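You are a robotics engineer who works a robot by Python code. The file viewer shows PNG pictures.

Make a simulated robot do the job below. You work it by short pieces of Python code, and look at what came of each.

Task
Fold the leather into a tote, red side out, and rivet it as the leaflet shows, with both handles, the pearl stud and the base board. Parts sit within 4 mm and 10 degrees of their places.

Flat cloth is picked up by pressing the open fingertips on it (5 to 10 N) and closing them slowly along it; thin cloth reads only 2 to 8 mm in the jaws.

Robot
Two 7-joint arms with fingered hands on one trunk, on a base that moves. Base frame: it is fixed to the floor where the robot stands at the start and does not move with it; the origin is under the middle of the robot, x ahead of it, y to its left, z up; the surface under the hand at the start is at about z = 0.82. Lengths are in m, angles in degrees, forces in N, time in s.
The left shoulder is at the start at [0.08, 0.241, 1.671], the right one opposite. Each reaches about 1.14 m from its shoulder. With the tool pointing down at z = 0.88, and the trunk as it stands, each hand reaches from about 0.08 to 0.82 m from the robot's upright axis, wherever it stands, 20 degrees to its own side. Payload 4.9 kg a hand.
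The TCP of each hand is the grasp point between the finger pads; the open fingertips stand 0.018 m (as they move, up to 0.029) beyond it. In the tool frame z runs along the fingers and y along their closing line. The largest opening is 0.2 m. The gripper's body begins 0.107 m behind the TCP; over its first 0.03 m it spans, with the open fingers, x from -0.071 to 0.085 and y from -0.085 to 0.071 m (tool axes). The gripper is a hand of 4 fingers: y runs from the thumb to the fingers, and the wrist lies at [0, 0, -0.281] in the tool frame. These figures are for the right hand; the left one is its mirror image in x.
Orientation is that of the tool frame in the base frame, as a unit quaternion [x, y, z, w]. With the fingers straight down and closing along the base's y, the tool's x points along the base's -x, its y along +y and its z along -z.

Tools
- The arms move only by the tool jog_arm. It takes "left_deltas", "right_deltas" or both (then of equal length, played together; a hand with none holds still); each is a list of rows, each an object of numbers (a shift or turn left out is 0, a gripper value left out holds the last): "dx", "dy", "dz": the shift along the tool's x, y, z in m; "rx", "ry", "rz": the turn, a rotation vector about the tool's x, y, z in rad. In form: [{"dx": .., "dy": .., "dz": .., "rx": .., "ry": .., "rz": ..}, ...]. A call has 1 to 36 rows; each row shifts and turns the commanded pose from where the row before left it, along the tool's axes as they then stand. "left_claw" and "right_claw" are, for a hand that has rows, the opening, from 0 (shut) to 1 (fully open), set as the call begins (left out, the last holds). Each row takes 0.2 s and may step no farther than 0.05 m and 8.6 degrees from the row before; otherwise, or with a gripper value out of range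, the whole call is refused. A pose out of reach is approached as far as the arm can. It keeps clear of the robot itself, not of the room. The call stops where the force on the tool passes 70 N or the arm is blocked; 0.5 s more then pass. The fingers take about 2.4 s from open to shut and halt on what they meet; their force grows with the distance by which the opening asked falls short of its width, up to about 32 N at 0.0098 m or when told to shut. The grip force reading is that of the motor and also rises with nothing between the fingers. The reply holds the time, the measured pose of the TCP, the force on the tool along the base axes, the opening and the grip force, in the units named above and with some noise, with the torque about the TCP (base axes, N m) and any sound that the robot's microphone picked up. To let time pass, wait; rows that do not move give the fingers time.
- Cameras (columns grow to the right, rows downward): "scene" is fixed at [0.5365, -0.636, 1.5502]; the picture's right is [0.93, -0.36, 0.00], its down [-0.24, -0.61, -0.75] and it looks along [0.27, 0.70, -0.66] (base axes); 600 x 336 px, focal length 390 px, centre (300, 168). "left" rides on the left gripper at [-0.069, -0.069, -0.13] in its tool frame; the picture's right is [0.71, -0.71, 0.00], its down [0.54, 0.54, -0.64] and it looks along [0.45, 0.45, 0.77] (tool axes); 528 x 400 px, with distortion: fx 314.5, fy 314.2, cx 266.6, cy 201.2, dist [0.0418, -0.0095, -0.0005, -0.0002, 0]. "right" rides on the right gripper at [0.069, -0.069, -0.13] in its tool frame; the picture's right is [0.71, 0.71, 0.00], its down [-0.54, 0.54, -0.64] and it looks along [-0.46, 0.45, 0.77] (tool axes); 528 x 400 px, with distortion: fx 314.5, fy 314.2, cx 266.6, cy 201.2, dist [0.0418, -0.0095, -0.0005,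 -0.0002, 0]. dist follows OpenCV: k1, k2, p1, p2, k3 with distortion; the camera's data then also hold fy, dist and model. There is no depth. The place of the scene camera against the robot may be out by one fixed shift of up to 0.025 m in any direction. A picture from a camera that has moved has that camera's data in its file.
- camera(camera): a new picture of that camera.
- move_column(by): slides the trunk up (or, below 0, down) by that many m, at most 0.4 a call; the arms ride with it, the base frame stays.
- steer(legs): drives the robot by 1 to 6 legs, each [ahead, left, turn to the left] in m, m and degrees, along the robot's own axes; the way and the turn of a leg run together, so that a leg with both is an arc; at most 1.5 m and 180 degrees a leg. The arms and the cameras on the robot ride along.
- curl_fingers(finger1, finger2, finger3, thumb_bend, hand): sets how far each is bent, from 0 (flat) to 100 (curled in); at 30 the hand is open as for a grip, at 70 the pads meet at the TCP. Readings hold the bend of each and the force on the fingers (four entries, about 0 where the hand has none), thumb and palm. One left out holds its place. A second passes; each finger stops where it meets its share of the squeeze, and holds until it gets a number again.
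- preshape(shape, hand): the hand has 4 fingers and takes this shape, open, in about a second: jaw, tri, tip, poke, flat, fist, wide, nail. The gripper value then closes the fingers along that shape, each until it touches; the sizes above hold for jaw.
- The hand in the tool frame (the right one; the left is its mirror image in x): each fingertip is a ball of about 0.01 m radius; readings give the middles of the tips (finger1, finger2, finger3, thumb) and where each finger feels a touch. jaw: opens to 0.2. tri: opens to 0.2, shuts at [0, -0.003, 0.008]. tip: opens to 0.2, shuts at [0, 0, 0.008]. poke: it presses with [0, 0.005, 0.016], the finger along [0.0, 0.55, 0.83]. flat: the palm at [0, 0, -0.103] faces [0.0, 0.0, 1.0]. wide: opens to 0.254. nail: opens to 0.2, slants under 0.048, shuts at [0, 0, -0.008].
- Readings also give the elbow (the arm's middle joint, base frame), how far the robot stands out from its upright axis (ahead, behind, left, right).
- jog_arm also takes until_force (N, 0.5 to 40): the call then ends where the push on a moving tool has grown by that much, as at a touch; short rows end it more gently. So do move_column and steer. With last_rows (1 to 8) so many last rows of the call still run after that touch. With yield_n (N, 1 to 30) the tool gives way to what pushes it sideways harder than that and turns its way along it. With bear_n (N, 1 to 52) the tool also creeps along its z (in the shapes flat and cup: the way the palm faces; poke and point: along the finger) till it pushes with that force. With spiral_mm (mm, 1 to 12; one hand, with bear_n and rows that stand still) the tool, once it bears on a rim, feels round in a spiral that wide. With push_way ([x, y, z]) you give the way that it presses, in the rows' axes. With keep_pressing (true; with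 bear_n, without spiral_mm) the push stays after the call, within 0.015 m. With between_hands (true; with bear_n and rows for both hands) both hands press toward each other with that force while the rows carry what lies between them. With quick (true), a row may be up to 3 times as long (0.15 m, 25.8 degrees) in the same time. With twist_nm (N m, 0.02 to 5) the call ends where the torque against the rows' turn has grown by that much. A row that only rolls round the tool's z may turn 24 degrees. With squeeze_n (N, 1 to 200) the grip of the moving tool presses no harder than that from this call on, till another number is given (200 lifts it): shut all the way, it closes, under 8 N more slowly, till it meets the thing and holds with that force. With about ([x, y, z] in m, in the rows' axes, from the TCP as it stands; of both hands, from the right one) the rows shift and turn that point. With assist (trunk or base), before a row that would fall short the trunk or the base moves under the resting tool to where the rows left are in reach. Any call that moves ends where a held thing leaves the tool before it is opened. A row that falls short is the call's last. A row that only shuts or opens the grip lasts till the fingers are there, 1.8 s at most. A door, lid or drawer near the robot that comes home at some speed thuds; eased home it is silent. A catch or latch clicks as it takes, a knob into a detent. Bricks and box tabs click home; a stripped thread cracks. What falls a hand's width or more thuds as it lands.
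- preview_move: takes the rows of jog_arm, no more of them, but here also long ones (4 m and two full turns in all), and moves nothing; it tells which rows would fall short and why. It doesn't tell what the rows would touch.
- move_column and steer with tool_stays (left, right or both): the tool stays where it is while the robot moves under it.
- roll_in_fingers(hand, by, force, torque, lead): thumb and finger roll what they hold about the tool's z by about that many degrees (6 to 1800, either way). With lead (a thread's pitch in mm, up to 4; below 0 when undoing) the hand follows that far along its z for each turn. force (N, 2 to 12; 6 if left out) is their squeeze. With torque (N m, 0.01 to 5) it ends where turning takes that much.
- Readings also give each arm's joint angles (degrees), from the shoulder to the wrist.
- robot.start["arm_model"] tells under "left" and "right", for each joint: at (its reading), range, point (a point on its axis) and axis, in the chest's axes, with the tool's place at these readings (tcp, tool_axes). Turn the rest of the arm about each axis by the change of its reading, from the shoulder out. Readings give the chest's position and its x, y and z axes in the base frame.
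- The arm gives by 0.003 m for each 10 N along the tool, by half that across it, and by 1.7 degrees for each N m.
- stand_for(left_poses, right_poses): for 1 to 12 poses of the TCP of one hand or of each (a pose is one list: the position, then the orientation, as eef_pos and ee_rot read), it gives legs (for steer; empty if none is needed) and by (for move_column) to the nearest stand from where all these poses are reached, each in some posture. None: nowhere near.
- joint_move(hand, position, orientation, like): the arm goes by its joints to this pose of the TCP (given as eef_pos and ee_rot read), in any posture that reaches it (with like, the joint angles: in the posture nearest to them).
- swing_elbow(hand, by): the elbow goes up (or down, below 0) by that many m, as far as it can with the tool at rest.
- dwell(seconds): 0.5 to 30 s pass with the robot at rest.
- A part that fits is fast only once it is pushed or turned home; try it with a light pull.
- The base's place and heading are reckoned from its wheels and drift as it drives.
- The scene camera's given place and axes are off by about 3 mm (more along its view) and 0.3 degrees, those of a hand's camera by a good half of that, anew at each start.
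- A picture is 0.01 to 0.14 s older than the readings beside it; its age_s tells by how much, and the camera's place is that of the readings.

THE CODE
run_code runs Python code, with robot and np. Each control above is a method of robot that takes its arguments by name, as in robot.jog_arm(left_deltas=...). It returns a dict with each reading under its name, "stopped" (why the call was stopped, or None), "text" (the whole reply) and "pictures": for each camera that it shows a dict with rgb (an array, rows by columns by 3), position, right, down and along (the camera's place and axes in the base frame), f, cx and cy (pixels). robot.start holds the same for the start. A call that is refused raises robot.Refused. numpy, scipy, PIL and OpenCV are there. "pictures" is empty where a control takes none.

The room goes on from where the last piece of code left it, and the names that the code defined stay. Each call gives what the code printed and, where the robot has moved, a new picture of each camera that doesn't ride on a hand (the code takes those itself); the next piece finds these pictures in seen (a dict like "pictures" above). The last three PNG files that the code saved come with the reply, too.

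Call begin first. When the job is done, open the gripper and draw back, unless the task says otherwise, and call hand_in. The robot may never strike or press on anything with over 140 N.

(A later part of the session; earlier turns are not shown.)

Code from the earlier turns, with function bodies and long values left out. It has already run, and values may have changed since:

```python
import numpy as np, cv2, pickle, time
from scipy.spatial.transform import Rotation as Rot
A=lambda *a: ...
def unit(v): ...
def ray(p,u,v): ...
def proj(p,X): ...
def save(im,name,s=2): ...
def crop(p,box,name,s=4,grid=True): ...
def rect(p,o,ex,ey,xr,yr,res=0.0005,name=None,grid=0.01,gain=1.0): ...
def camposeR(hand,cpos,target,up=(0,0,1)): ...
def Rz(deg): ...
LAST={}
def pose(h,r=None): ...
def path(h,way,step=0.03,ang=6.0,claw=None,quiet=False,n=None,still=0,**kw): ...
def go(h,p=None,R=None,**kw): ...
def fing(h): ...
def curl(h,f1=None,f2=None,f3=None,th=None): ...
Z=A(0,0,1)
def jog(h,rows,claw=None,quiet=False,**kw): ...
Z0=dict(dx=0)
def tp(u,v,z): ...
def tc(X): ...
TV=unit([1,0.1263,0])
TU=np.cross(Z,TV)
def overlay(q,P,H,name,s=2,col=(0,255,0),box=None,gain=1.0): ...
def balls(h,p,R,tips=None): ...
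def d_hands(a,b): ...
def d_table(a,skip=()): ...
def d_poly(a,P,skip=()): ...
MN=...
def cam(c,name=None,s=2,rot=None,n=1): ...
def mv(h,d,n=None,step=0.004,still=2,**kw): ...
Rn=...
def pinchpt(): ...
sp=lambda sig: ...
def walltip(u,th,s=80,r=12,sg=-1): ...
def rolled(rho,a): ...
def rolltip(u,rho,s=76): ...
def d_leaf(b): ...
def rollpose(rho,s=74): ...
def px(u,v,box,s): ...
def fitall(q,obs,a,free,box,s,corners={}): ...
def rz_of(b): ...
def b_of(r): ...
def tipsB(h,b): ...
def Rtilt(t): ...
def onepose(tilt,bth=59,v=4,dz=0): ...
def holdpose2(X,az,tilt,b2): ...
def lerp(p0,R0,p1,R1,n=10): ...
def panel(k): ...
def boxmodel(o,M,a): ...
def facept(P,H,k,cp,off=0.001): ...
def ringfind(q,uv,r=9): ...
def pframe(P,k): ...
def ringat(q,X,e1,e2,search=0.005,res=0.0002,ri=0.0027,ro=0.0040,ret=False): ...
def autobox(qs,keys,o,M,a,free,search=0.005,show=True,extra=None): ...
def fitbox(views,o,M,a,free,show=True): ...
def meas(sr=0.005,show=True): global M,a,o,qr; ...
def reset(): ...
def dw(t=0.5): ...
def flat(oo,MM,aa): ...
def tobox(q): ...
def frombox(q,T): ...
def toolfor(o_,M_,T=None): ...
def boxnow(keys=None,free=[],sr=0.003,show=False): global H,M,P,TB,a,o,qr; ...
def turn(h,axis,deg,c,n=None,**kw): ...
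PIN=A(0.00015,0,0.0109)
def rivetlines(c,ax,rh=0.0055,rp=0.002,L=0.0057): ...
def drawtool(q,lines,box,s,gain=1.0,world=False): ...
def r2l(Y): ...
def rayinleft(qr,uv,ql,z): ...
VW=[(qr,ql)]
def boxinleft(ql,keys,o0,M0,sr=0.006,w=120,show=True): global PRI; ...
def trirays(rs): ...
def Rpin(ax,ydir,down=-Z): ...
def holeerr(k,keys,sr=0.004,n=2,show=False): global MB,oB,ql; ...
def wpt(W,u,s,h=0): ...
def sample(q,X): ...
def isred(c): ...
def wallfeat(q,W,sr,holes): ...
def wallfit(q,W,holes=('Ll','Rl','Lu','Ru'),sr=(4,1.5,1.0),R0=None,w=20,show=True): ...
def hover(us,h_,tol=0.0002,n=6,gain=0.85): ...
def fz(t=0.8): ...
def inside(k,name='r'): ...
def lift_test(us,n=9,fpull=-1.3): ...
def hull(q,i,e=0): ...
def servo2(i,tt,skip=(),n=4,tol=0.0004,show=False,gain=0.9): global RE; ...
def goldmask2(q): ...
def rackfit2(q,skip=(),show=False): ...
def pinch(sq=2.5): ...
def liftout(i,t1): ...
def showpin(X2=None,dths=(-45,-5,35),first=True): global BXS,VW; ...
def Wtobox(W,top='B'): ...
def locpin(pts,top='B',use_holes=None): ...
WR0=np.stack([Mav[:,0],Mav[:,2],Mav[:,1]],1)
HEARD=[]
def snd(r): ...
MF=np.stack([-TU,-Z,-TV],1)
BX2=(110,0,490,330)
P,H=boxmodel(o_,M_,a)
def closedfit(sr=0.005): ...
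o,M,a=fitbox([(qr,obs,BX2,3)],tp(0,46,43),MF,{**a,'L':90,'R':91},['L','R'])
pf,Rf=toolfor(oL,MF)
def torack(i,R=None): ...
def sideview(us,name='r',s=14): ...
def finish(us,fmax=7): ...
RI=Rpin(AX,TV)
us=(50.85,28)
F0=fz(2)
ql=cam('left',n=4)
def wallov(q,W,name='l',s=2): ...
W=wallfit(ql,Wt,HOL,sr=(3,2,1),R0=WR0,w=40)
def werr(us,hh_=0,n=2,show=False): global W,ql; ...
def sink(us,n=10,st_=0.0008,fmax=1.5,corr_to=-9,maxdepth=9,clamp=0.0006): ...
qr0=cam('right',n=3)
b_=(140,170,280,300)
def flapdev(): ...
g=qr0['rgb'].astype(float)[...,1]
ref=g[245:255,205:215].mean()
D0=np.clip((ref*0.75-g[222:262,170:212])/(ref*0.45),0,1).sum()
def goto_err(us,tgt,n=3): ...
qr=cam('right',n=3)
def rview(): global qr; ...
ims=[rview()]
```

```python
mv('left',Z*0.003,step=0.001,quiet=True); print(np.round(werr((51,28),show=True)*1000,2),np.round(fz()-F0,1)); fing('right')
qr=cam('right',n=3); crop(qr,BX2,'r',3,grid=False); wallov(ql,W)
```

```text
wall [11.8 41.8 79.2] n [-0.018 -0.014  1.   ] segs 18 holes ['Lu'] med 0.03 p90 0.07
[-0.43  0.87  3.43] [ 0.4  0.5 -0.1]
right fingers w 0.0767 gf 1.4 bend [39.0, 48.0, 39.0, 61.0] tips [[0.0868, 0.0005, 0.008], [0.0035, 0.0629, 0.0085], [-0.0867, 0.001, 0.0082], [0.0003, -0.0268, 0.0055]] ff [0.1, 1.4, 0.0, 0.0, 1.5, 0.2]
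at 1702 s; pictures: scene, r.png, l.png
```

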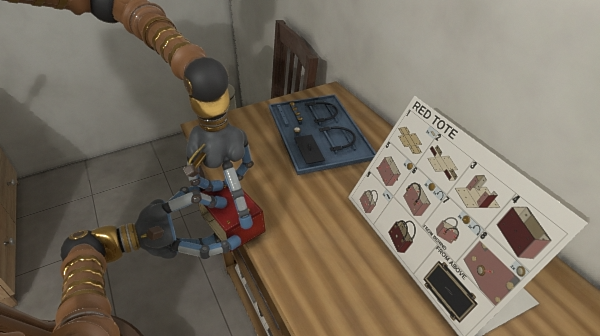

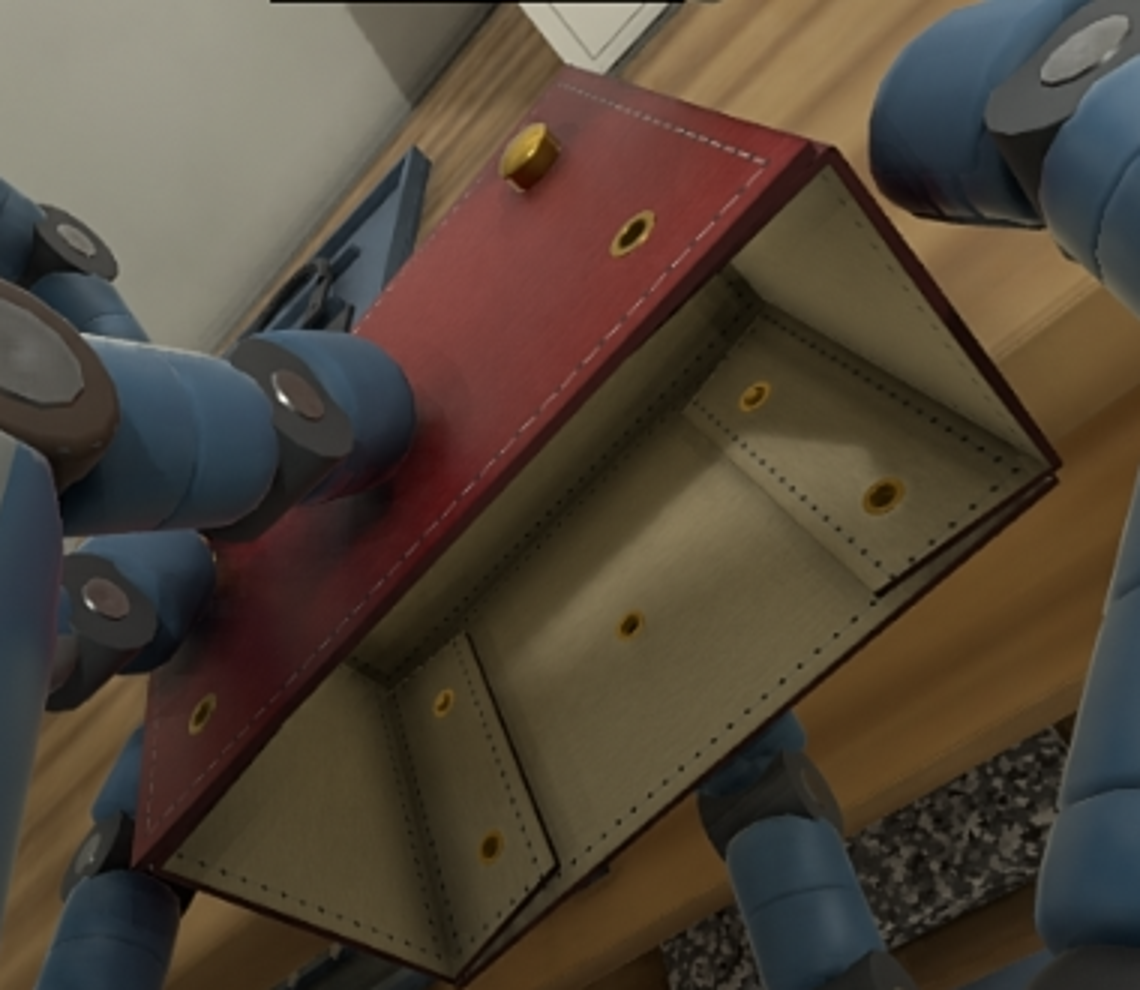

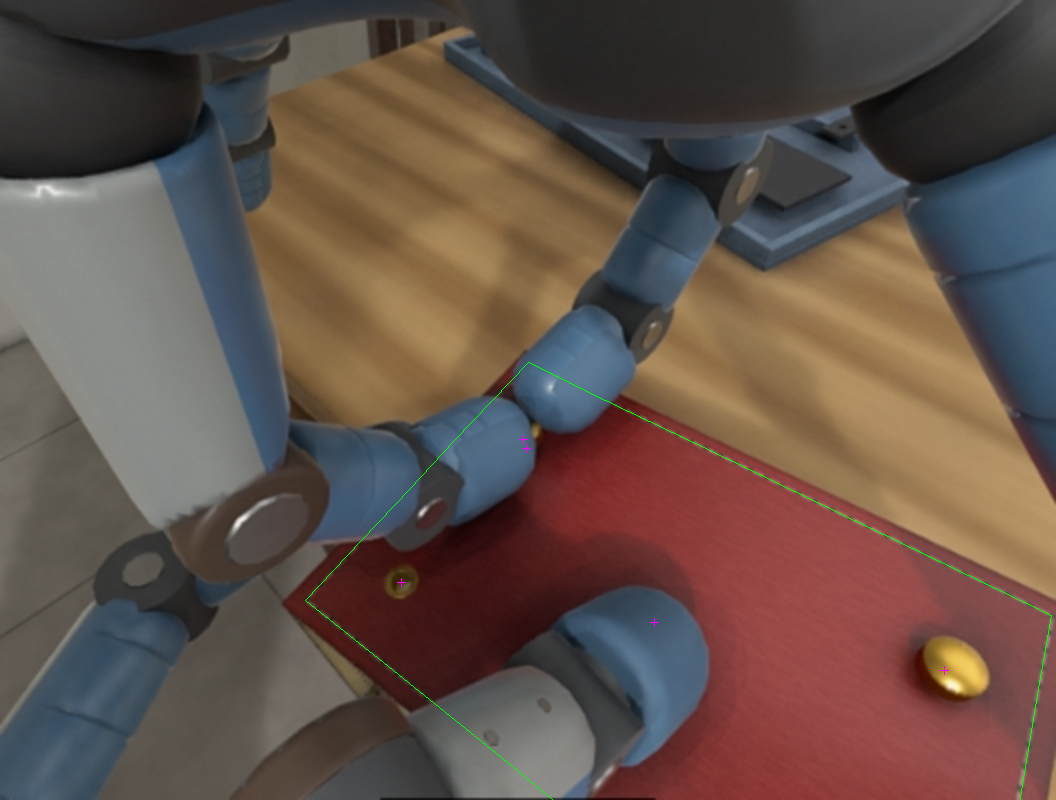

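```python
jog('right',[Z0]*3,squeeze_n=10,quiet=True)
mv('left',Z*0.006,step=0.001,quiet=True); mv('left',Z*0.03,step=0.005,quiet=True); fing('left'); fing('right')
obs={'RBu':(491,847),'RBl':(444,702),'bC':(630,624),'LBu':(884,495),'LBl':(755,396),'fLu':(633,235),'fRu':(202,715),('F',2):(812,142),('F',3):(133,866),('L',3):(833,150),('B',2):(1057,481),('L',2):(1059,466)}
o,M,a=fitbox([(qr,obs,BX2,3)],tp(10,44,43),MF,{**a,'L':90,'R':91},['L','R']); TB=tobox(qr)
KC=['RBu','RBl','bC','LBu','fLu','fRu','LBl']; closedfit(0.004); overlay(qr,P,H,'r',3,box=BX2)
ql=cam('left',n=3); save(drawtool(ql,[],(245,195,285,235),10,1.3),'z',1)
```

```text
left fingers w 0.1251 gf 3.5 bend [5.0, 74.0, 8.0, 64.0] tips [[-0.1407, 0.0001, -0.0106], [0.0006, 0.0103, -0.0077], [0.1388, -0.0002, -0.0099], [-0.0007, -0.0115, -0.0079]] ff [0.0, 3.8, 0.0, 0.0, 3.7, 0.1]
right fingers w 0.0767 gf 1.6 bend [39.0, 48.0, 39.0, 61.0] tips [[0.0868, 0.0005, 0.008], [0.0035, 0.0629, 0.0085], [-0.0867, 0.001, 0.0082], [0.0003, -0.0268, 0.0055]] ff [0.1, 1.4, 0.1, 0.0, 1.6, 0.0]
o [0.6549 0.0181 0.8628] u [ 0.287 -0.958 -0.004] z [-0.957 -0.287 -0.032] {'L': 89.1, 'R': 90.7} res [0.1 0.1 0.4 0.1 0.1 0.4 0.4 0.5 0.6 0.4 0.2 0.4]
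box [12.6 46.4 43.2] u [ 0.287 -0.958 -0.007] z [-0.958 -0.286 -0.029] [0.1, 1.4, 0.1, 0.0, 1.6, 0.0] [0.2, 0.0, 0.5]
   L,R 89.18 90.73
at 1706 s; pictures: scene, r.png, z.png
```

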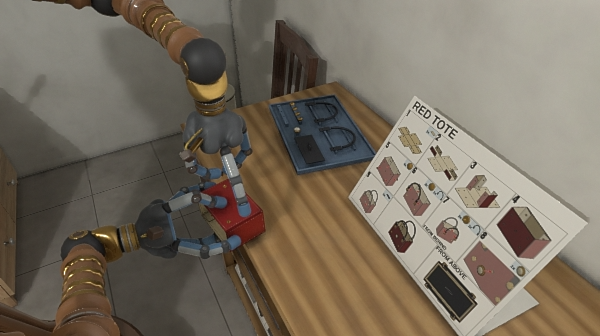

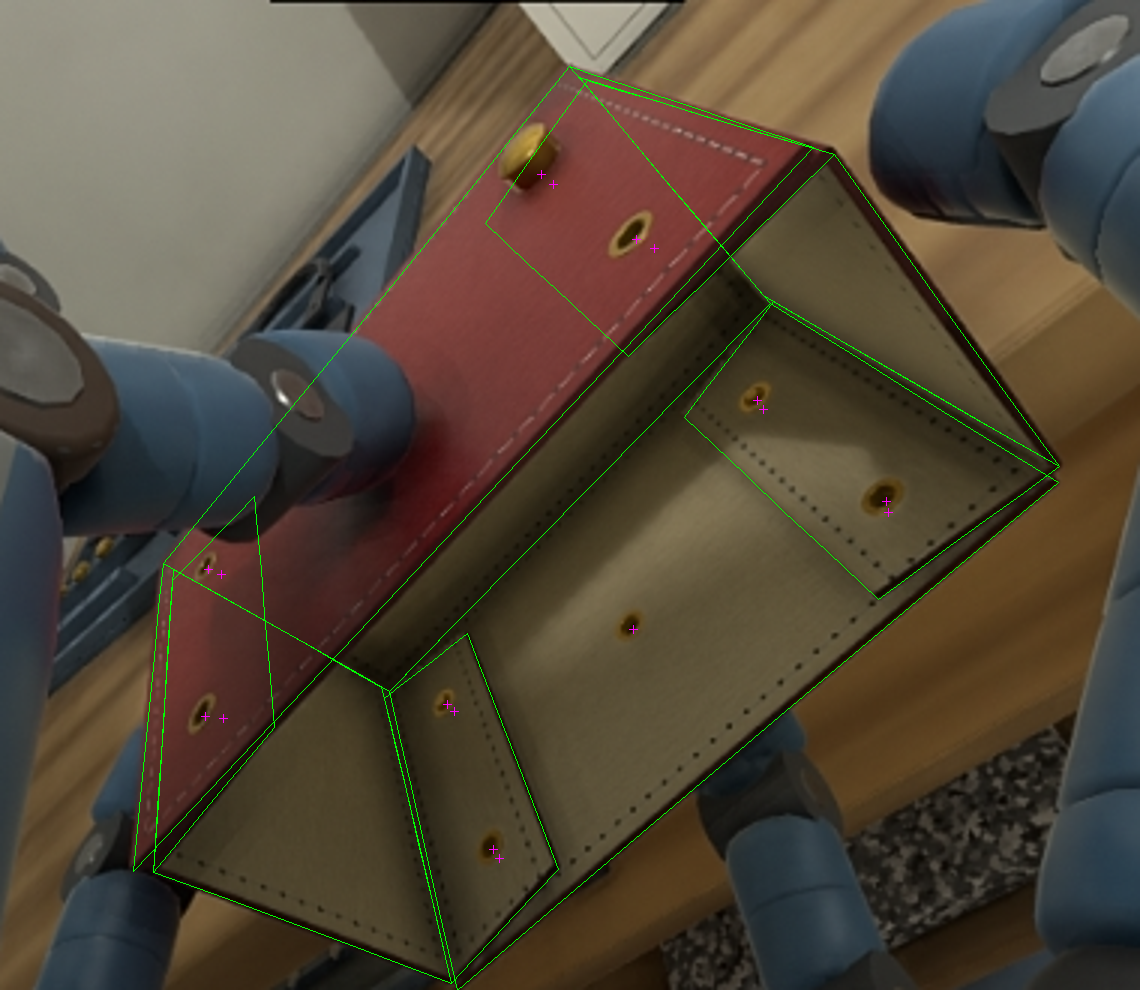

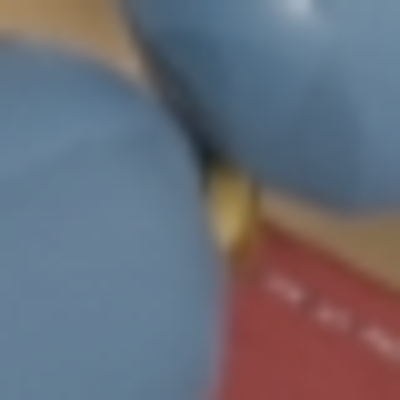

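```python
mv('left',Z*0.04+TV*0.02,step=0.01,quiet=True)
curl('right',None,51,None,62.5); dw(0.8); fing('right'); closedfit(0.005)
def resquare(oL,Mn,lift=0.008):
    global pf,Rf
    mv('right',Z*lift,step=0.002,quiet=True); closedfit(0.004)
    pf,Rf=toolfor(oL,Mn); print(d_table(balls('right',pf,Rf)))
    go('right',pf+Z*0.005,Rf,step=0.003,ang=1.5,still=3,quiet=True); closedfit(0.003); ff0=LAST['right_finger forces']
    for i in range(16):
        ff=LAST['right_finger forces']
        if (ff[4]-ff[1])-(ff0[4]-ff0[1])>0.6: break
        mv('right',-Z*0.0006,still=3,quiet=True)
    closedfit(0.003)
resquare(tp(0,50,43),MF); overlay(qr,P,H,'r',3,box=BX2)
```

```text
right fingers w 0.0774 gf 2.6 bend [39.0, 50.0, 39.0, 63.0] tips [[0.0868, 0.0005, 0.008], [-0.0019, 0.0588, 0.0086], [-0.0867, 0.001, 0.0082], [0.0001, -0.0322, 0.01]] ff [0.0, 2.4, 0.1, 0.0, 2.8, 0.0]
box [15.  50.1 38.6] u [ 0.221 -0.973  0.066] z [-0.975 -0.221  0.002] [0.0, 2.4, 0.1, 0.0, 2.8, 0.0] [0.7, -0.3, 0.4]
   L,R 88.26 90.68
box [16.5 49.8 46.5] u [ 0.281 -0.96  -0.001] z [-0.96  -0.281 -0.005] [0.1, 3.1, 0.0, 0.0, 2.3, 0.1] [-0.4, 0.7, -1.7]
   L,R 90.85 90.23
(11, 'f2.tip')
box [-1.4 50.4 49.2] u [ 0.109 -0.994  0.016] z [-0.993 -0.11  -0.042] [0.0, 3.1, 0.0, 0.0, 2.3, 0.0] [0.0, 0.5, -0.2]
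   L,R 91.14 90.23
box [-1.4 55.6 37.1] u [ 0.114 -0.993  0.021] z [-0.993 -0.114 -0.031] [0.1, 2.8, 0.0, 0.0, 2.7, 0.0] [-0.3, 0.0, 0.1]
   L,R 90.14 88.16
at 1723 s; pictures: scene, r.png
```

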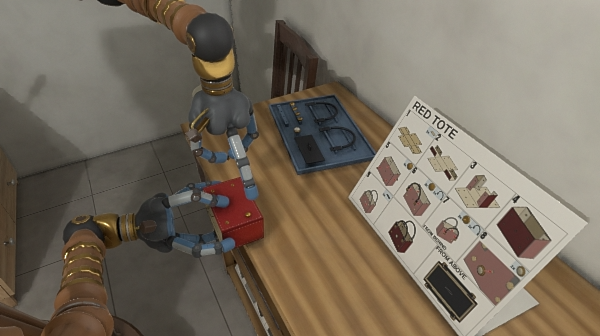

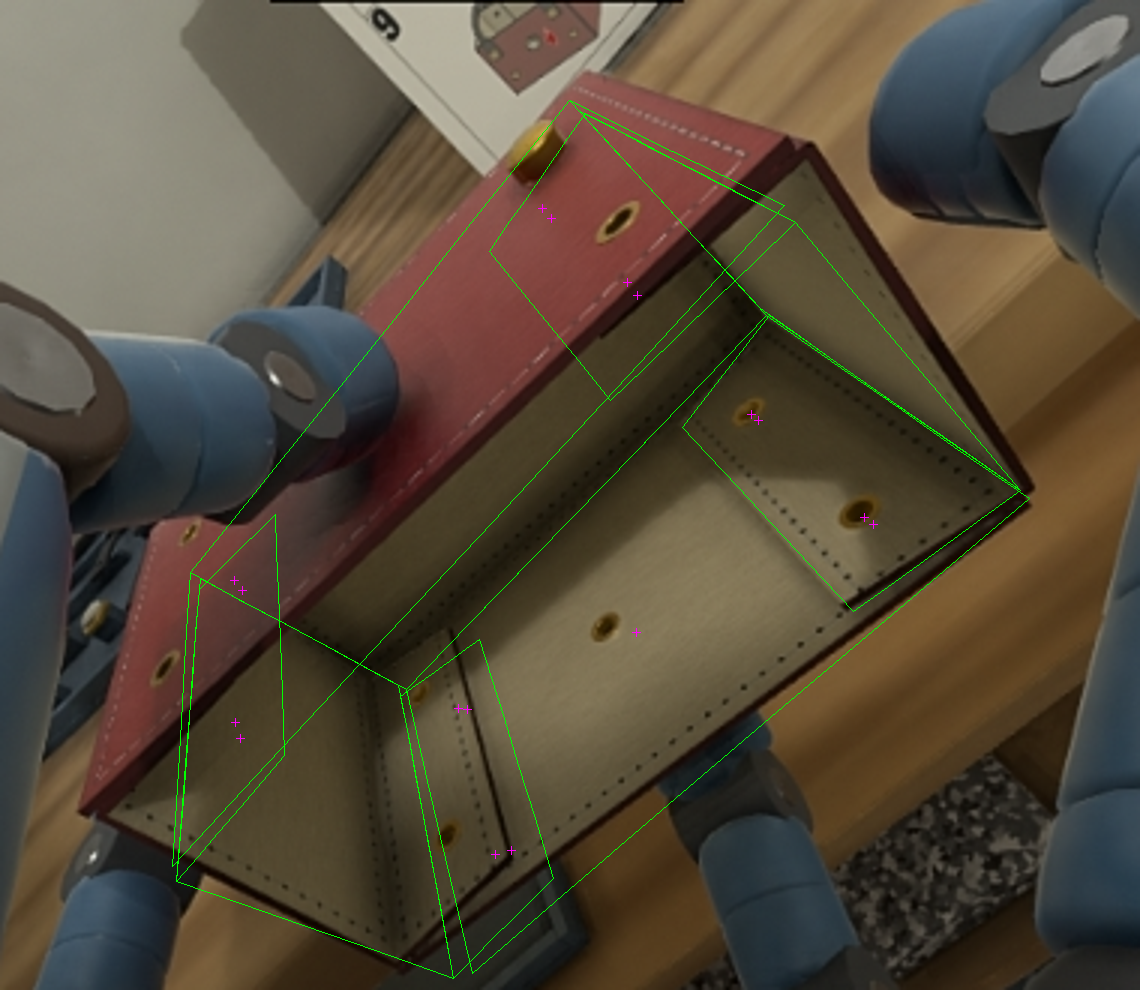

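```python
obs={'RBu':(450,833),'RBl':(417,692),'bC':(605,627),'LBu':(859,512),'LBl':(748,411),'fLu':(618,223),'fRu':(164,669),'fRl':(189,532),('F',2):(790,137),('F',3):(80,808),('L',3):(810,143),('B',2):(1030,503),('L',2):(1033,488)}
o,M,a=fitbox([(qr,obs,BX2,3)],tp(0,50,43),MF,{**a,'L':90,'R':91},['L','R']); TB=tobox(qr)
def boxscore(q,o_,M_,a_,keys):
    P_,H_=boxmodel(o_,M_,a_); s=0
    for k in keys:
        e1,e2,n=pframe(P_,k); X=facept(P_,H_,k,q['position']); Y,sc=ringat(q,X,e1,e2,0.0012); s+=(sc>0.07)*(np.linalg.norm(proj(q,Y)-proj(q,X))<1.0)
    return s
def closedfit(sr=0.004,keys=None,quiet=False):
    global qr,o,M,a,TB,P,H
    keys=keys or KC; qr=cam('right',n=2); o0,M0=frombox(qr,TB); rng=np.random.default_rng(1); best=None; a0={**a,'F':90,'LF':90,'RF':90}
    for t in range(25):
        if t==0: o1,M1=o0,M0
        else:
            Q=Rot.from_rotvec(rng.normal(size=3)*0.04).as_matrix(); c=o0+M0[:,2]*0.068; o1=c+Q@(o0-c)+rng.normal(size=3)*0.002; M1=Q@M0
        try: r=autobox(qr,keys,o1,M1,a0,['L','R'],search=sr if t==0 else 0.006,show=False)
        except Exception: continue
        if abs(r[2]['L']-90)>4 or abs(r[2]['R']-90)>4: continue
        s=boxscore(qr,*r,keys)
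        if best is None or s>best[0]: best=(s,r)
        if s>=len(keys)-(t>8): break
    if best is None or best[0]<len(keys)-2: print('LOST'); raise RuntimeError('box lost')
    o,M,a=best[1]; TB=tobox(qr); P,H=boxmodel(o,M,a)
    if not quiet: print('box',tc(o),'u',np.round(M[:,0],3),'z',np.round(M[:,2],3),'L,R',round(a['L'],1),round(a['R'],1),'n',best[0],t,LAST['right_finger forces'])
KC=['RBu','bC','LBu','fLu','fRu','LBl','fRl']; closedfit()
```

```text
o [0.6612 0.0027 0.8646] u [ 0.1   -0.993 -0.066] z [-0.994 -0.101  0.027] {'L': 89.1, 'R': 91.3} res [0.4 0.8 0.2 0.3 0.2 0.4 0.5 0.3 0.3 0.9 0.7 0.2 0.3]
box [-4.3 50.2 44.6] u [ 0.094 -0.994 -0.06 ] z [-0.995 -0.096  0.03 ] L,R 89.7 90.6 n 7 1 [0.1, 2.8, 0.0, 0.0, 2.7, 0.0]
at 1723 s; pictures: none, as the robot has not moved
```

```python
resquare(tp(0,50,43),MF,lift=0.004); fing('right'); overlay(qr,P,H,'r',3,box=BX2)
```

```text
box [-3.7 51.1 47.6] u [ 0.091 -0.993 -0.074] z [-0.995 -0.094  0.041] L,R 89.4 90.7 n 7 1 [0.0, 2.9, 0.0, 0.1, 2.3, 0.0]
(7, 'f2.tip')
box [ 0.2 50.3 49.7] u [ 0.132 -0.991 -0.009] z [-0.991 -0.132  0.001] L,R 89.3 90.5 n 7 0 [0.1, 2.9, 0.1, 0.0, 2.3, 0.0]
box [-0.7 49.3 41. ] u [ 0.129 -0.992 -0.002] z [-0.992 -0.129 -0.009] L,R 89.6 90.6 n 7 0 [0.1, 2.5, 0.1, 0.1, 3.1, 0.0]
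right fingers w 0.0774 gf 2.7 bend [39.0, 50.0, 39.0, 63.0] tips [[0.0868, 0.0005, 0.008], [-0.0032, 0.058, 0.0097], [-0.0867, 0.001, 0.0082], [0.0001, -0.0322, 0.01]] ff [0.1, 2.5, 0.1, 0.1, 3.1, 0.0]
at 1738 s; pictures: scene, r.png
```

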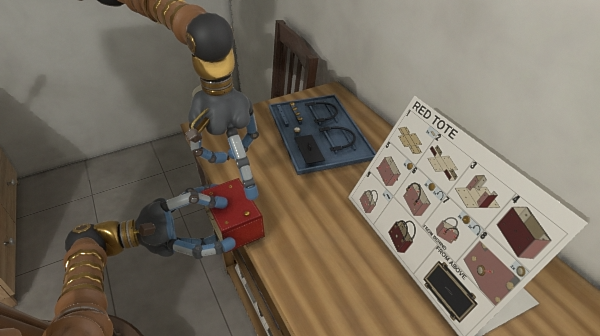

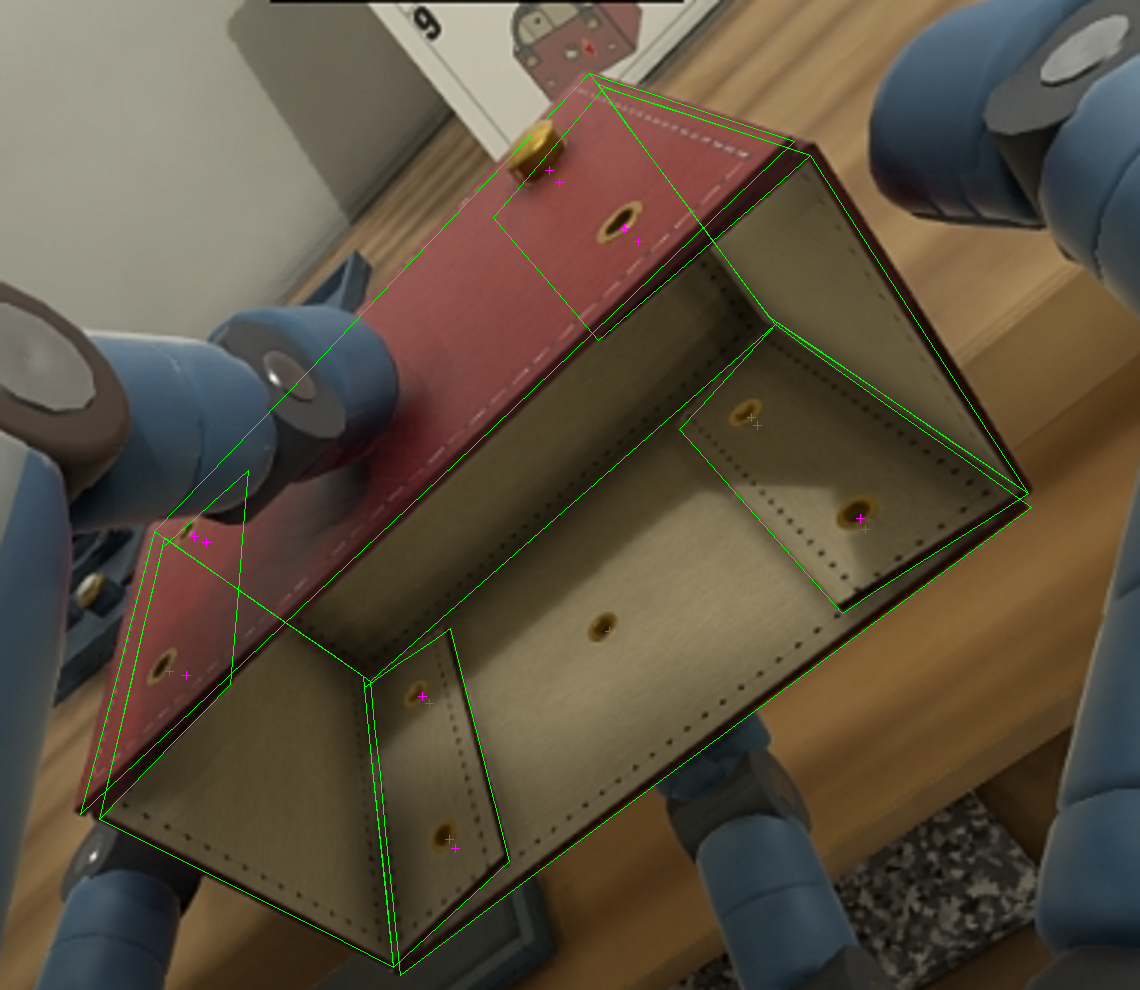

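```python
X2=qr['position']+ray(qr,195,42)*0.195; print(tc(X2),tc(qr['position'])); br=balls('right',*pose('right'))
ok=True
for dth in range(-75,61,15):
    R=Rz(44.4+dth)@Rn; b=balls('left',X2-R@PIN,R); print(dth,d_hands(b,br)[0],d_poly(b,P)[0],end=' | ')
    if -61<dth<46: ok&=d_hands(b,br)[0]>14
if ok:
    go('left',X2+Z*0.03-RI@PIN,RI,step=0.01,quiet=True)
    showpin(X2,dths=(-60,-15,40),first=False)
```

```text
[-18.7  29.9 117.2] [ -41.6 -163.6  125.8]
-75 40 47 | -60 34 46 | -45 27 46 | -30 23 46 | -15 22 46 | 0 25 46 | 15 32 46 | 30 40 46 | 45 44 46 | 60 17 46 | left fingers w 0.1251 gf 3.9 bend [5.0, 74.0, 8.0, 64.0] tips [[-0.1407, 0.0001, -0.0106], [0.0006, 0.0103, -0.0077], [0.1388, -0.0002, -0.0099], [-0.0007, -0.0115, -0.0079]] ff [0.1, 3.6, 0.0, 0.0, 3.6, 0.1]
at 1749 s; pictures: scene, r.png
```

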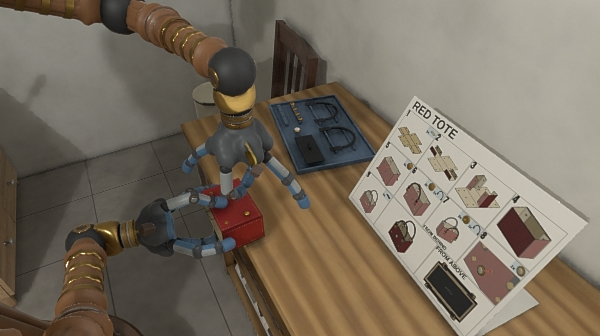

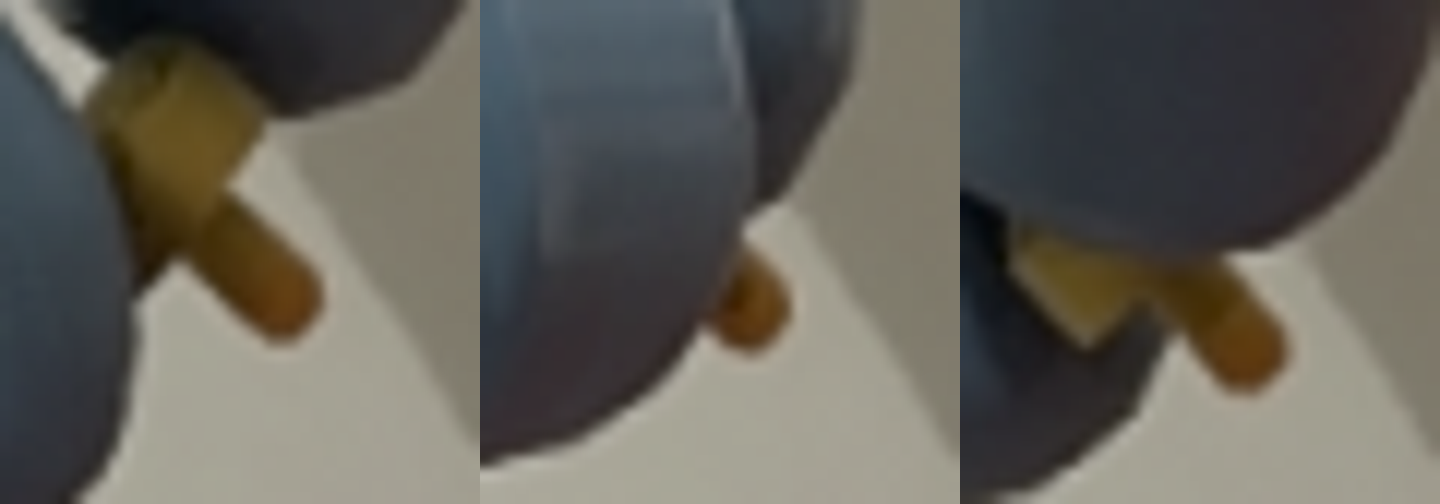

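```python
W=(tp(0,47,78),WR0.copy()); HOL=('Ll','Lu','Ru')
W=wallfit(VW[0][1],W,HOL,sr=(6,3,1),R0=WR0,w=40)
B_,T_=locpin([((203,218),(307,327)),((190,228),(296,338)),((210,262),(314,376))],top='F')
```

```text
wall [ 1.6 48.9 78.2] n [-0.015 -0.002  1.   ] segs 24 holes ['Ll', 'Ru'] med 0.04 p90 0.09
wall [ 1.6 48.9 78.2] n [-0.016 -0.002  1.   ] segs 24 holes ['Ll', 'Ru'] med 0.04 p90 0.09
wall [ 0.7 47.5 78.4] n [-0.001 -0.001  1.   ] segs 24 holes ['Ru'] med 0.03 p90 0.07
wall [ 0.3 47.5 78.8] n [-0.009  0.     1.   ] segs 33 holes ['Ru'] med 0.08 p90 0.26
base [ 2.0781 -0.4594  5.4018] [np.float64(0.49), np.float64(0.29), np.float64(0.19)] tip [ 2.0166 -0.3375 11.3222] [np.float64(0.45), np.float64(0.33), np.float64(0.14)] [-0.0104  0.0206  0.9997] 0.0059219101301668225
at 1749 s; pictures: none, as the robot has not moved
```

```python
TIP=A(0.002,-0.00035,0.0113); AX=unit(A(-0.01,0.0,1))
Y=wpt(W,51,28); res=[]
def camlook(h,cpos,target,uv,up):
    # camera at cpos, target appears at rotated-picture pixel uv
    p,R=camposeR(h,cpos,target,up=up); C=MN[h][1]; Mw=R@C
    d=Mw@unit(A(-(uv[0]-260)/314.5,-(uv[1]-198)/314.2,1)); t=unit(A(target)-cpos); v=np.cross(d,t); Q=Rot.from_rotvec(unit(v)*np.arcsin(np.linalg.norm(v))).as_matrix()
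    R=Q@R; return cpos-R@MN[h][0],R
for hgt in [0.165,0.18,0.2]:
    for az in range(0,360,20):
        for uv in [(330,300),(280,340),(360,250)]:
            p,R=camlook('left',Y+Z*hgt,Y,uv,Rz(az)@TV); b=balls('left',p,R); cl=min(d_hands(b,br)[0],d_poly(b,P)[0],d_table(b)[0])
            ang=np.degrees(Rot.from_matrix(RI.T@R).magnitude())
            if cl>18 and ang<75: res.append((hgt,round(ang),cl,az,uv))
print(sorted(res)[:14])
```

```text
[(0.165, 18, 26, 220, (280, 340)), (0.165, 24, 32, 240, (280, 340)), (0.165, 26, 25, 220, (330, 300)), (0.165, 29, 21, 200, (280, 340)), (0.165, 32, 28, 240, (330, 300)), (0.165, 33, 19, 200, (330, 300)), (0.165, 35, 20, 220, (360, 250)), (0.165, 40, 32, 260, (280, 340)), (0.165, 47, 22, 180, (280, 340)), (0.165, 47, 22, 260, (330, 300)), (0.165, 59, 26, 280, (280, 340)), (0.18, 18, 37, 220, (280, 340)), (0.18, 24, 42, 240, (280, 340)), (0.18, 26, 33, 220, (330, 300))]
at 1749 s; pictures: none, as the robot has not moved
```

```python
p,R=camlook('left',Y+Z*0.165,Y,(280,340),Rz(240)@TV); print(tc(p))
path('left',[(pose('left')[0]+Z*0.03,RI),(p+Z*0.03,R),(p,R)],step=0.01,ang=4,still=3)
ql=cam('left',n=8); W=wallfit(ql,W,HOL,sr=(5,2,1),R0=WR0,w=30); print((ql['position']-wpt(W,51,28))@W[1]*1000)
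save(np.hstack([rect(ql,wpt(W,51,s),-W[1][:,0],-W[1][:,1],(-0.006,0.006),(-0.006,0.006),0.00002,gain=1.5) for s in (28,76)]),'z',1); save(ql['rgb'],'l',2)
```

```text
[108.1  41.9  91.5]
left t 1756.3 p [0.6385 0.1119 0.9107] z [-0.152 -0.223 -0.963] y [ 0.902  0.367 -0.227] F [-0.3, 0.6, -1.1] w 0.1251 gf 3.6 stop: None
wall [-1.  46.9 78. ] n [-0.001 -0.002  1.   ] segs 15 holes ['Ll'] med 0.03 p90 0.08
[ -1.7589  -0.1906 162.304 ]
at 1756 s; pictures: scene, z.png, l.png
```

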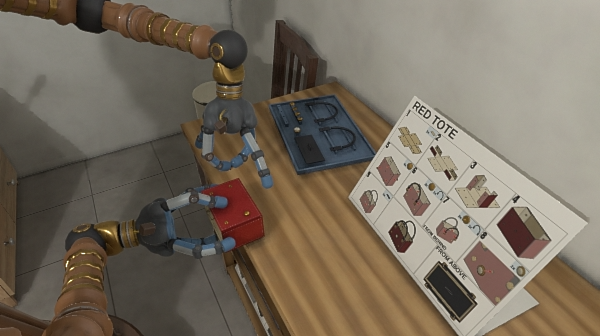

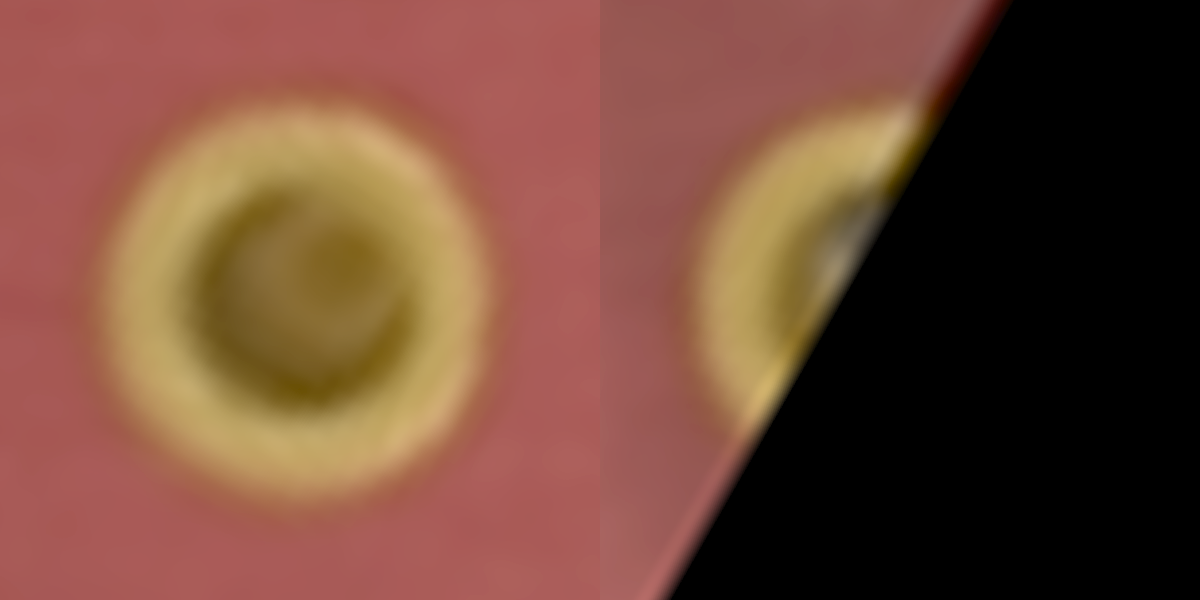

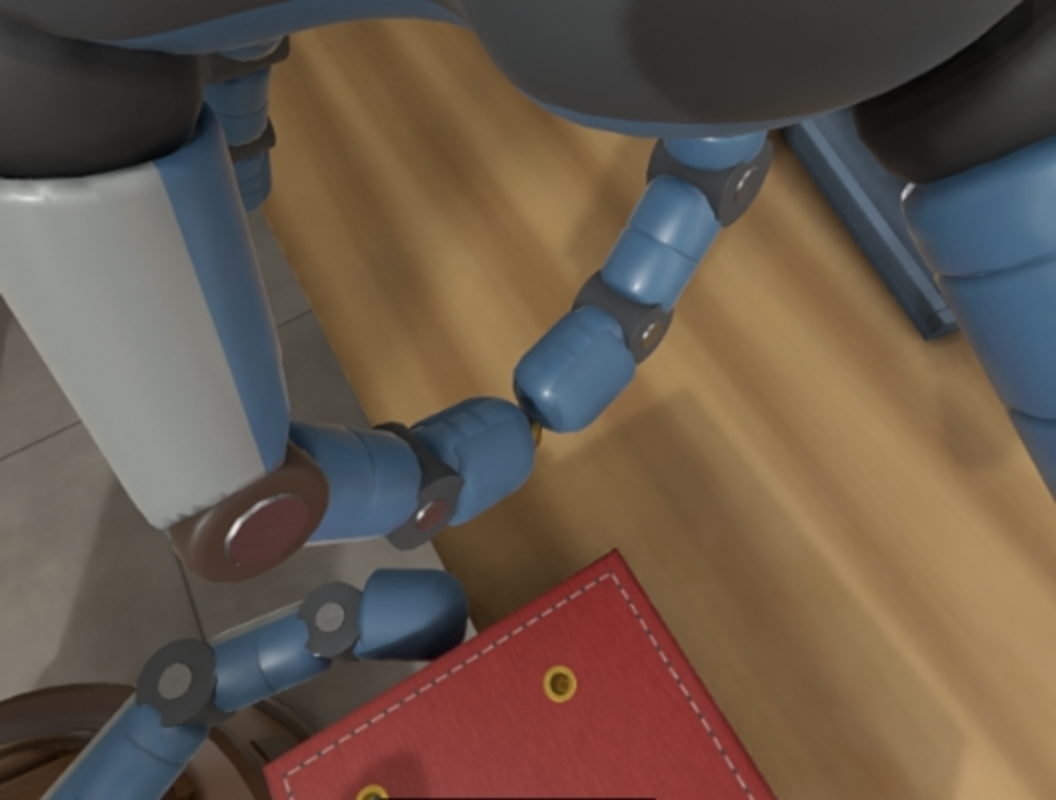

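```python
RI=Rpin(AX,TV); us=(50.8,28); Y=wpt(W,*us)
path('left',[(pose('left')[0]+Z*0.035,pose('left')[1]),(Y+Z*0.05-RI@TIP,RI),(Y+Z*0.014-RI@TIP,RI)],step=0.01,ang=4,still=3)
ql=cam('left',n=2); W=wallfit(ql,W,HOL,sr=(5,2,1),R0=WR0,w=30)
hover(us,6,tol=0.0005,n=4); hover(us,3.0,tol=0.0003,n=4); hover(us,1.0,n=5); F0=fz(2); print(F0)
KC=['RBu','bC','LBu','fLu','fRu','LBl']
def flapview(k='RF'):
    closedfit(); q=cam('right',n=3); u,v=proj(q,P[k][2]); return drawtool(q,[],(int(u-50),int(v-40),int(u+30),int(v+50)),5,1.5)
im0=flapview()
d=sink(us,n=9,st_=0.0007,fmax=2.2,maxdepth=4.4,clamp=0.0004)
save(np.hstack([im0,flapview()]),'r',1)
```

```text
left t 1760.0 p [0.623  0.051  0.9241] z [-0.008  0.009 -1.   ] y [ 0.992  0.126 -0.006] F [-0.4, -1.1, -0.5] w 0.1251 gf 3.6 stop: None
wall [ 0.3 47.7 77.1] n [-0.002 -0.012  1.   ] segs 19 holes ['Lu'] med 0.04 p90 0.15
hover 6 err [0.31 0.2  0.26] its 1 [0.4, 0.8, 0.0]
hover 3.0 err [ 0.63 -0.09  0.04] its 3 [-0.1, 0.3, 0.1]
hover 1.0 err [-0.1   0.41  0.63] its 4 [0.1, -0.3, 0.3]
[-0.1 -0.2  0.5]
box [ 0.1 49.3 41. ] u [ 0.134 -0.991 -0.006] z [-0.991 -0.134 -0.007] L,R 89.2 90.9 n 6 1 [0.1, 2.7, 0.0, 0.0, 3.1, 0.0]
0 err [-0.08  0.42 -0.39] F [ 0.6  0.  -0.8] 3.6 3.7 R 2.7 3.1 None
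1 err [-0.07  0.44 -0.39] F [ 0.8  0.3 -0.6] 3.6 3.8 R 2.7 3.1 None
2 err [ 0.7  -0.59  0.49] F [-0.1  0.   0. ] 3.7 3.6 R 2.7 3.1 None
3 err [ 0.2  -0.06  1.18] F [-0.5  0.1 -0.2] 3.6 3.7 R 2.6 3.2 None
4 err [ 0.04 -0.63  2.01] F [ 0.7  0.3 -0.3] 3.6 3.7 R 2.7 3.1 None
5 err [ 0.3  -0.18  3.05] F [ 0.7  0.8 -0.8] 3.7 3.7 R 2.8 3.1 None
6 err [ 0.26 -0.76  3.83] F [ 0.4 -0.1 -1.1] 3.5 3.7 R 2.7 3.1 None
7 err [-0.14 -0.33  4.56] F [-0.1  0.  -1. ] 3.7 3.5 R 2.8 3.1 None
box [-0.2 49.5 41.1] u [ 0.128 -0.992 -0.008] z [-0.992 -0.128 -0.013] L,R 89.0 90.8 n 6 1 [0.1, 2.8, 0.0, 0.0, 3.1, 0.0]
at 1785 s; pictures: scene, r.png
```

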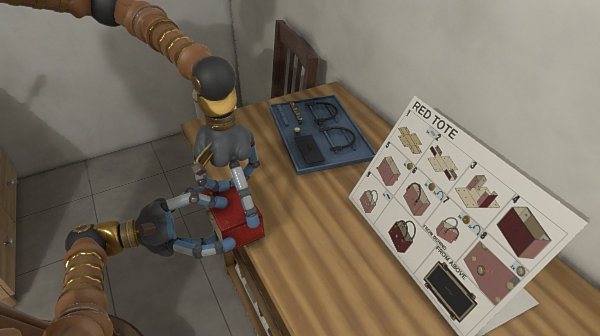

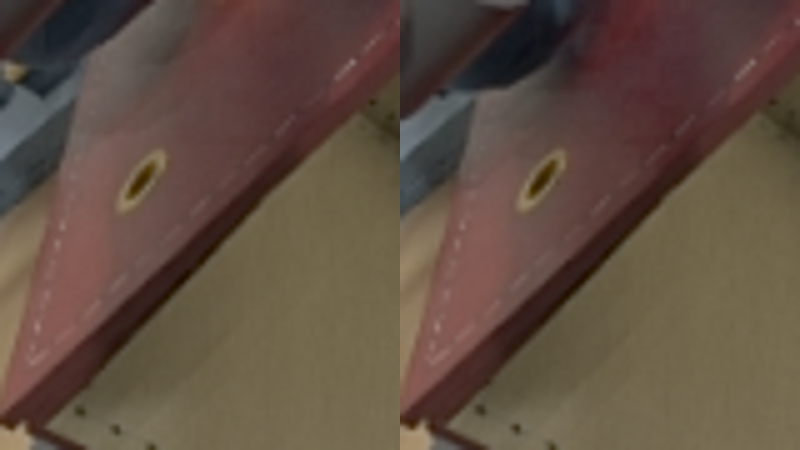

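```python
d=sink(us,n=4,st_=0.0005,fmax=1.5,maxdepth=5.5,clamp=0.0003)
save(np.hstack([im0,flapview()]),'r',1)
```

```text
0 err [-0.13 -0.06  5.27] F [0.2 1.6 0.9] 4.2 4.0 R 2.8 3.0 None
1 err [-0.11 -0.05  5.28] F [-0.5  2.2  0. ] 4.0 4.1 R 2.8 3.0 None
2 err [-0.11 -0.08  5.3 ] F [0.2 2.2 1.2] 4.1 4.0 R 2.8 3.0 None
   >> heard: snap
3 err [-0.54 -0.65  5.89] F [ 0.9 -0.1  2.8] 5.9 5.8 R 2.8 3.0 None
box [-1.  49.  41.2] u [ 0.12  -0.993  0.   ] z [-0.993 -0.12  -0.009] L,R 89.4 90.6 n 6 1 [0.0, 2.8, 0.1, 0.1, 3.0, 0.0]
at 1791 s; pictures: scene, r.png
```

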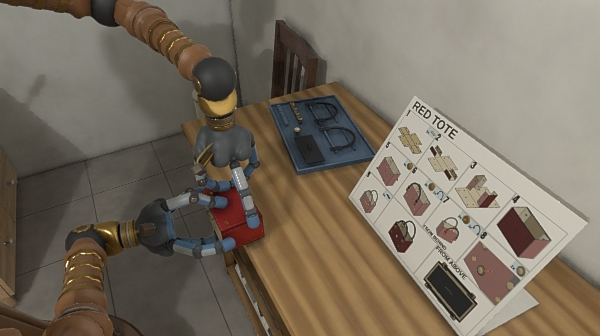

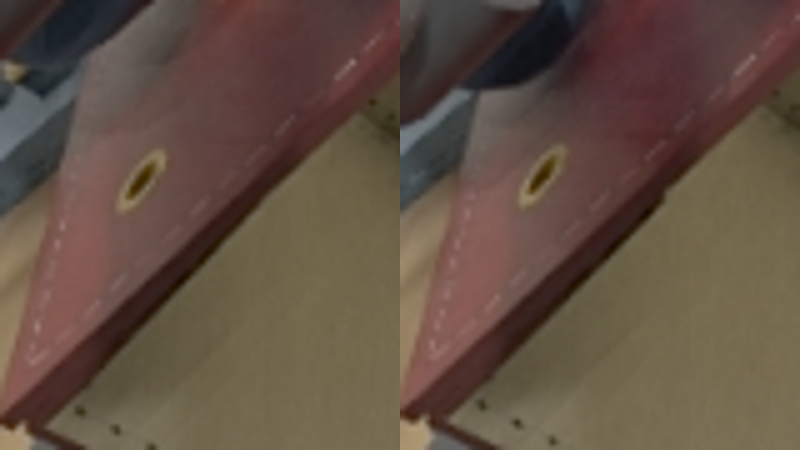

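```python
def finish(us,fmax=6,w=0.085):
    for i in range(4):
        mv('left',-Z*0.0008,n=1,quiet=True); F=fz()-F0
        if F[2]>fmax: break
    print('pressed',F); lift_test(us,n=8)
    mv('left',-Z*0.0012,n=2,quiet=True)
    jog('left',[Z0]*3,claw=w,squeeze_n=2,quiet=True); fing('left')
    mv('left',Z*0.06,step=0.008,quiet=True)
finish(us); ql=cam('left','l'); closedfit(); crop(qr,BX2,'r',3,grid=False); print(HEARD)
```

```text
pressed [-1.4  0.7  8.7]
0 err [-0.65 -0.65  6.44] F [0.  0.9 9.3] 8.0 7.8 R 3.0 2.7 None
1 err [-0.64 -0.7   6.4 ] F [1.1 0.6 5.2] 6.1 4.8 R 3.1 2.9 None
2 err [-0.73 -0.76  6.12] F [ 0.1 -0.5  1.8] 4.7 4.2 R 2.9 3.0 None
3 err [-0.73 -0.7   5.85] F [0.9 1.8 0.3] 3.6 2.7 R 2.9 3.0 None
4 err [-0.71 -0.83  5.5 ] F [ 1.3  1.  -0.5] 2.9 2.1 R 2.7 3.4 None
5 err [-0.77 -0.92  5.22] F [ 1.3  0.6 -1.7] 2.7 2.2 R 2.5 3.4 None
left nail w 0.0156 gf 0.1 bend [0.0, 72.0, 0.0, 62.0] tips [[-0.1459, 0.0004, -0.0129], [-0.0002, 0.0178, -0.0077], [0.1459, -0.0005, -0.0129], [0.0001, -0.0186, -0.0067]] ff [0.0, 0.1, 0.0, 0.0, 0.0, 0.0]
box [ 0.2 49.3 41. ] u [ 0.134 -0.991 -0.004] z [-0.991 -0.134 -0.014] L,R 89.5 90.7 n 6 1 [0.0, 2.8, 0.0, 0.0, 3.0, 0.0]
[(1372.1, 'heard: snap'), (1556.1, 'heard: snap'), (1790.6, 'heard: snap')]
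at 1810 s; pictures: scene, l.png, r.png
```

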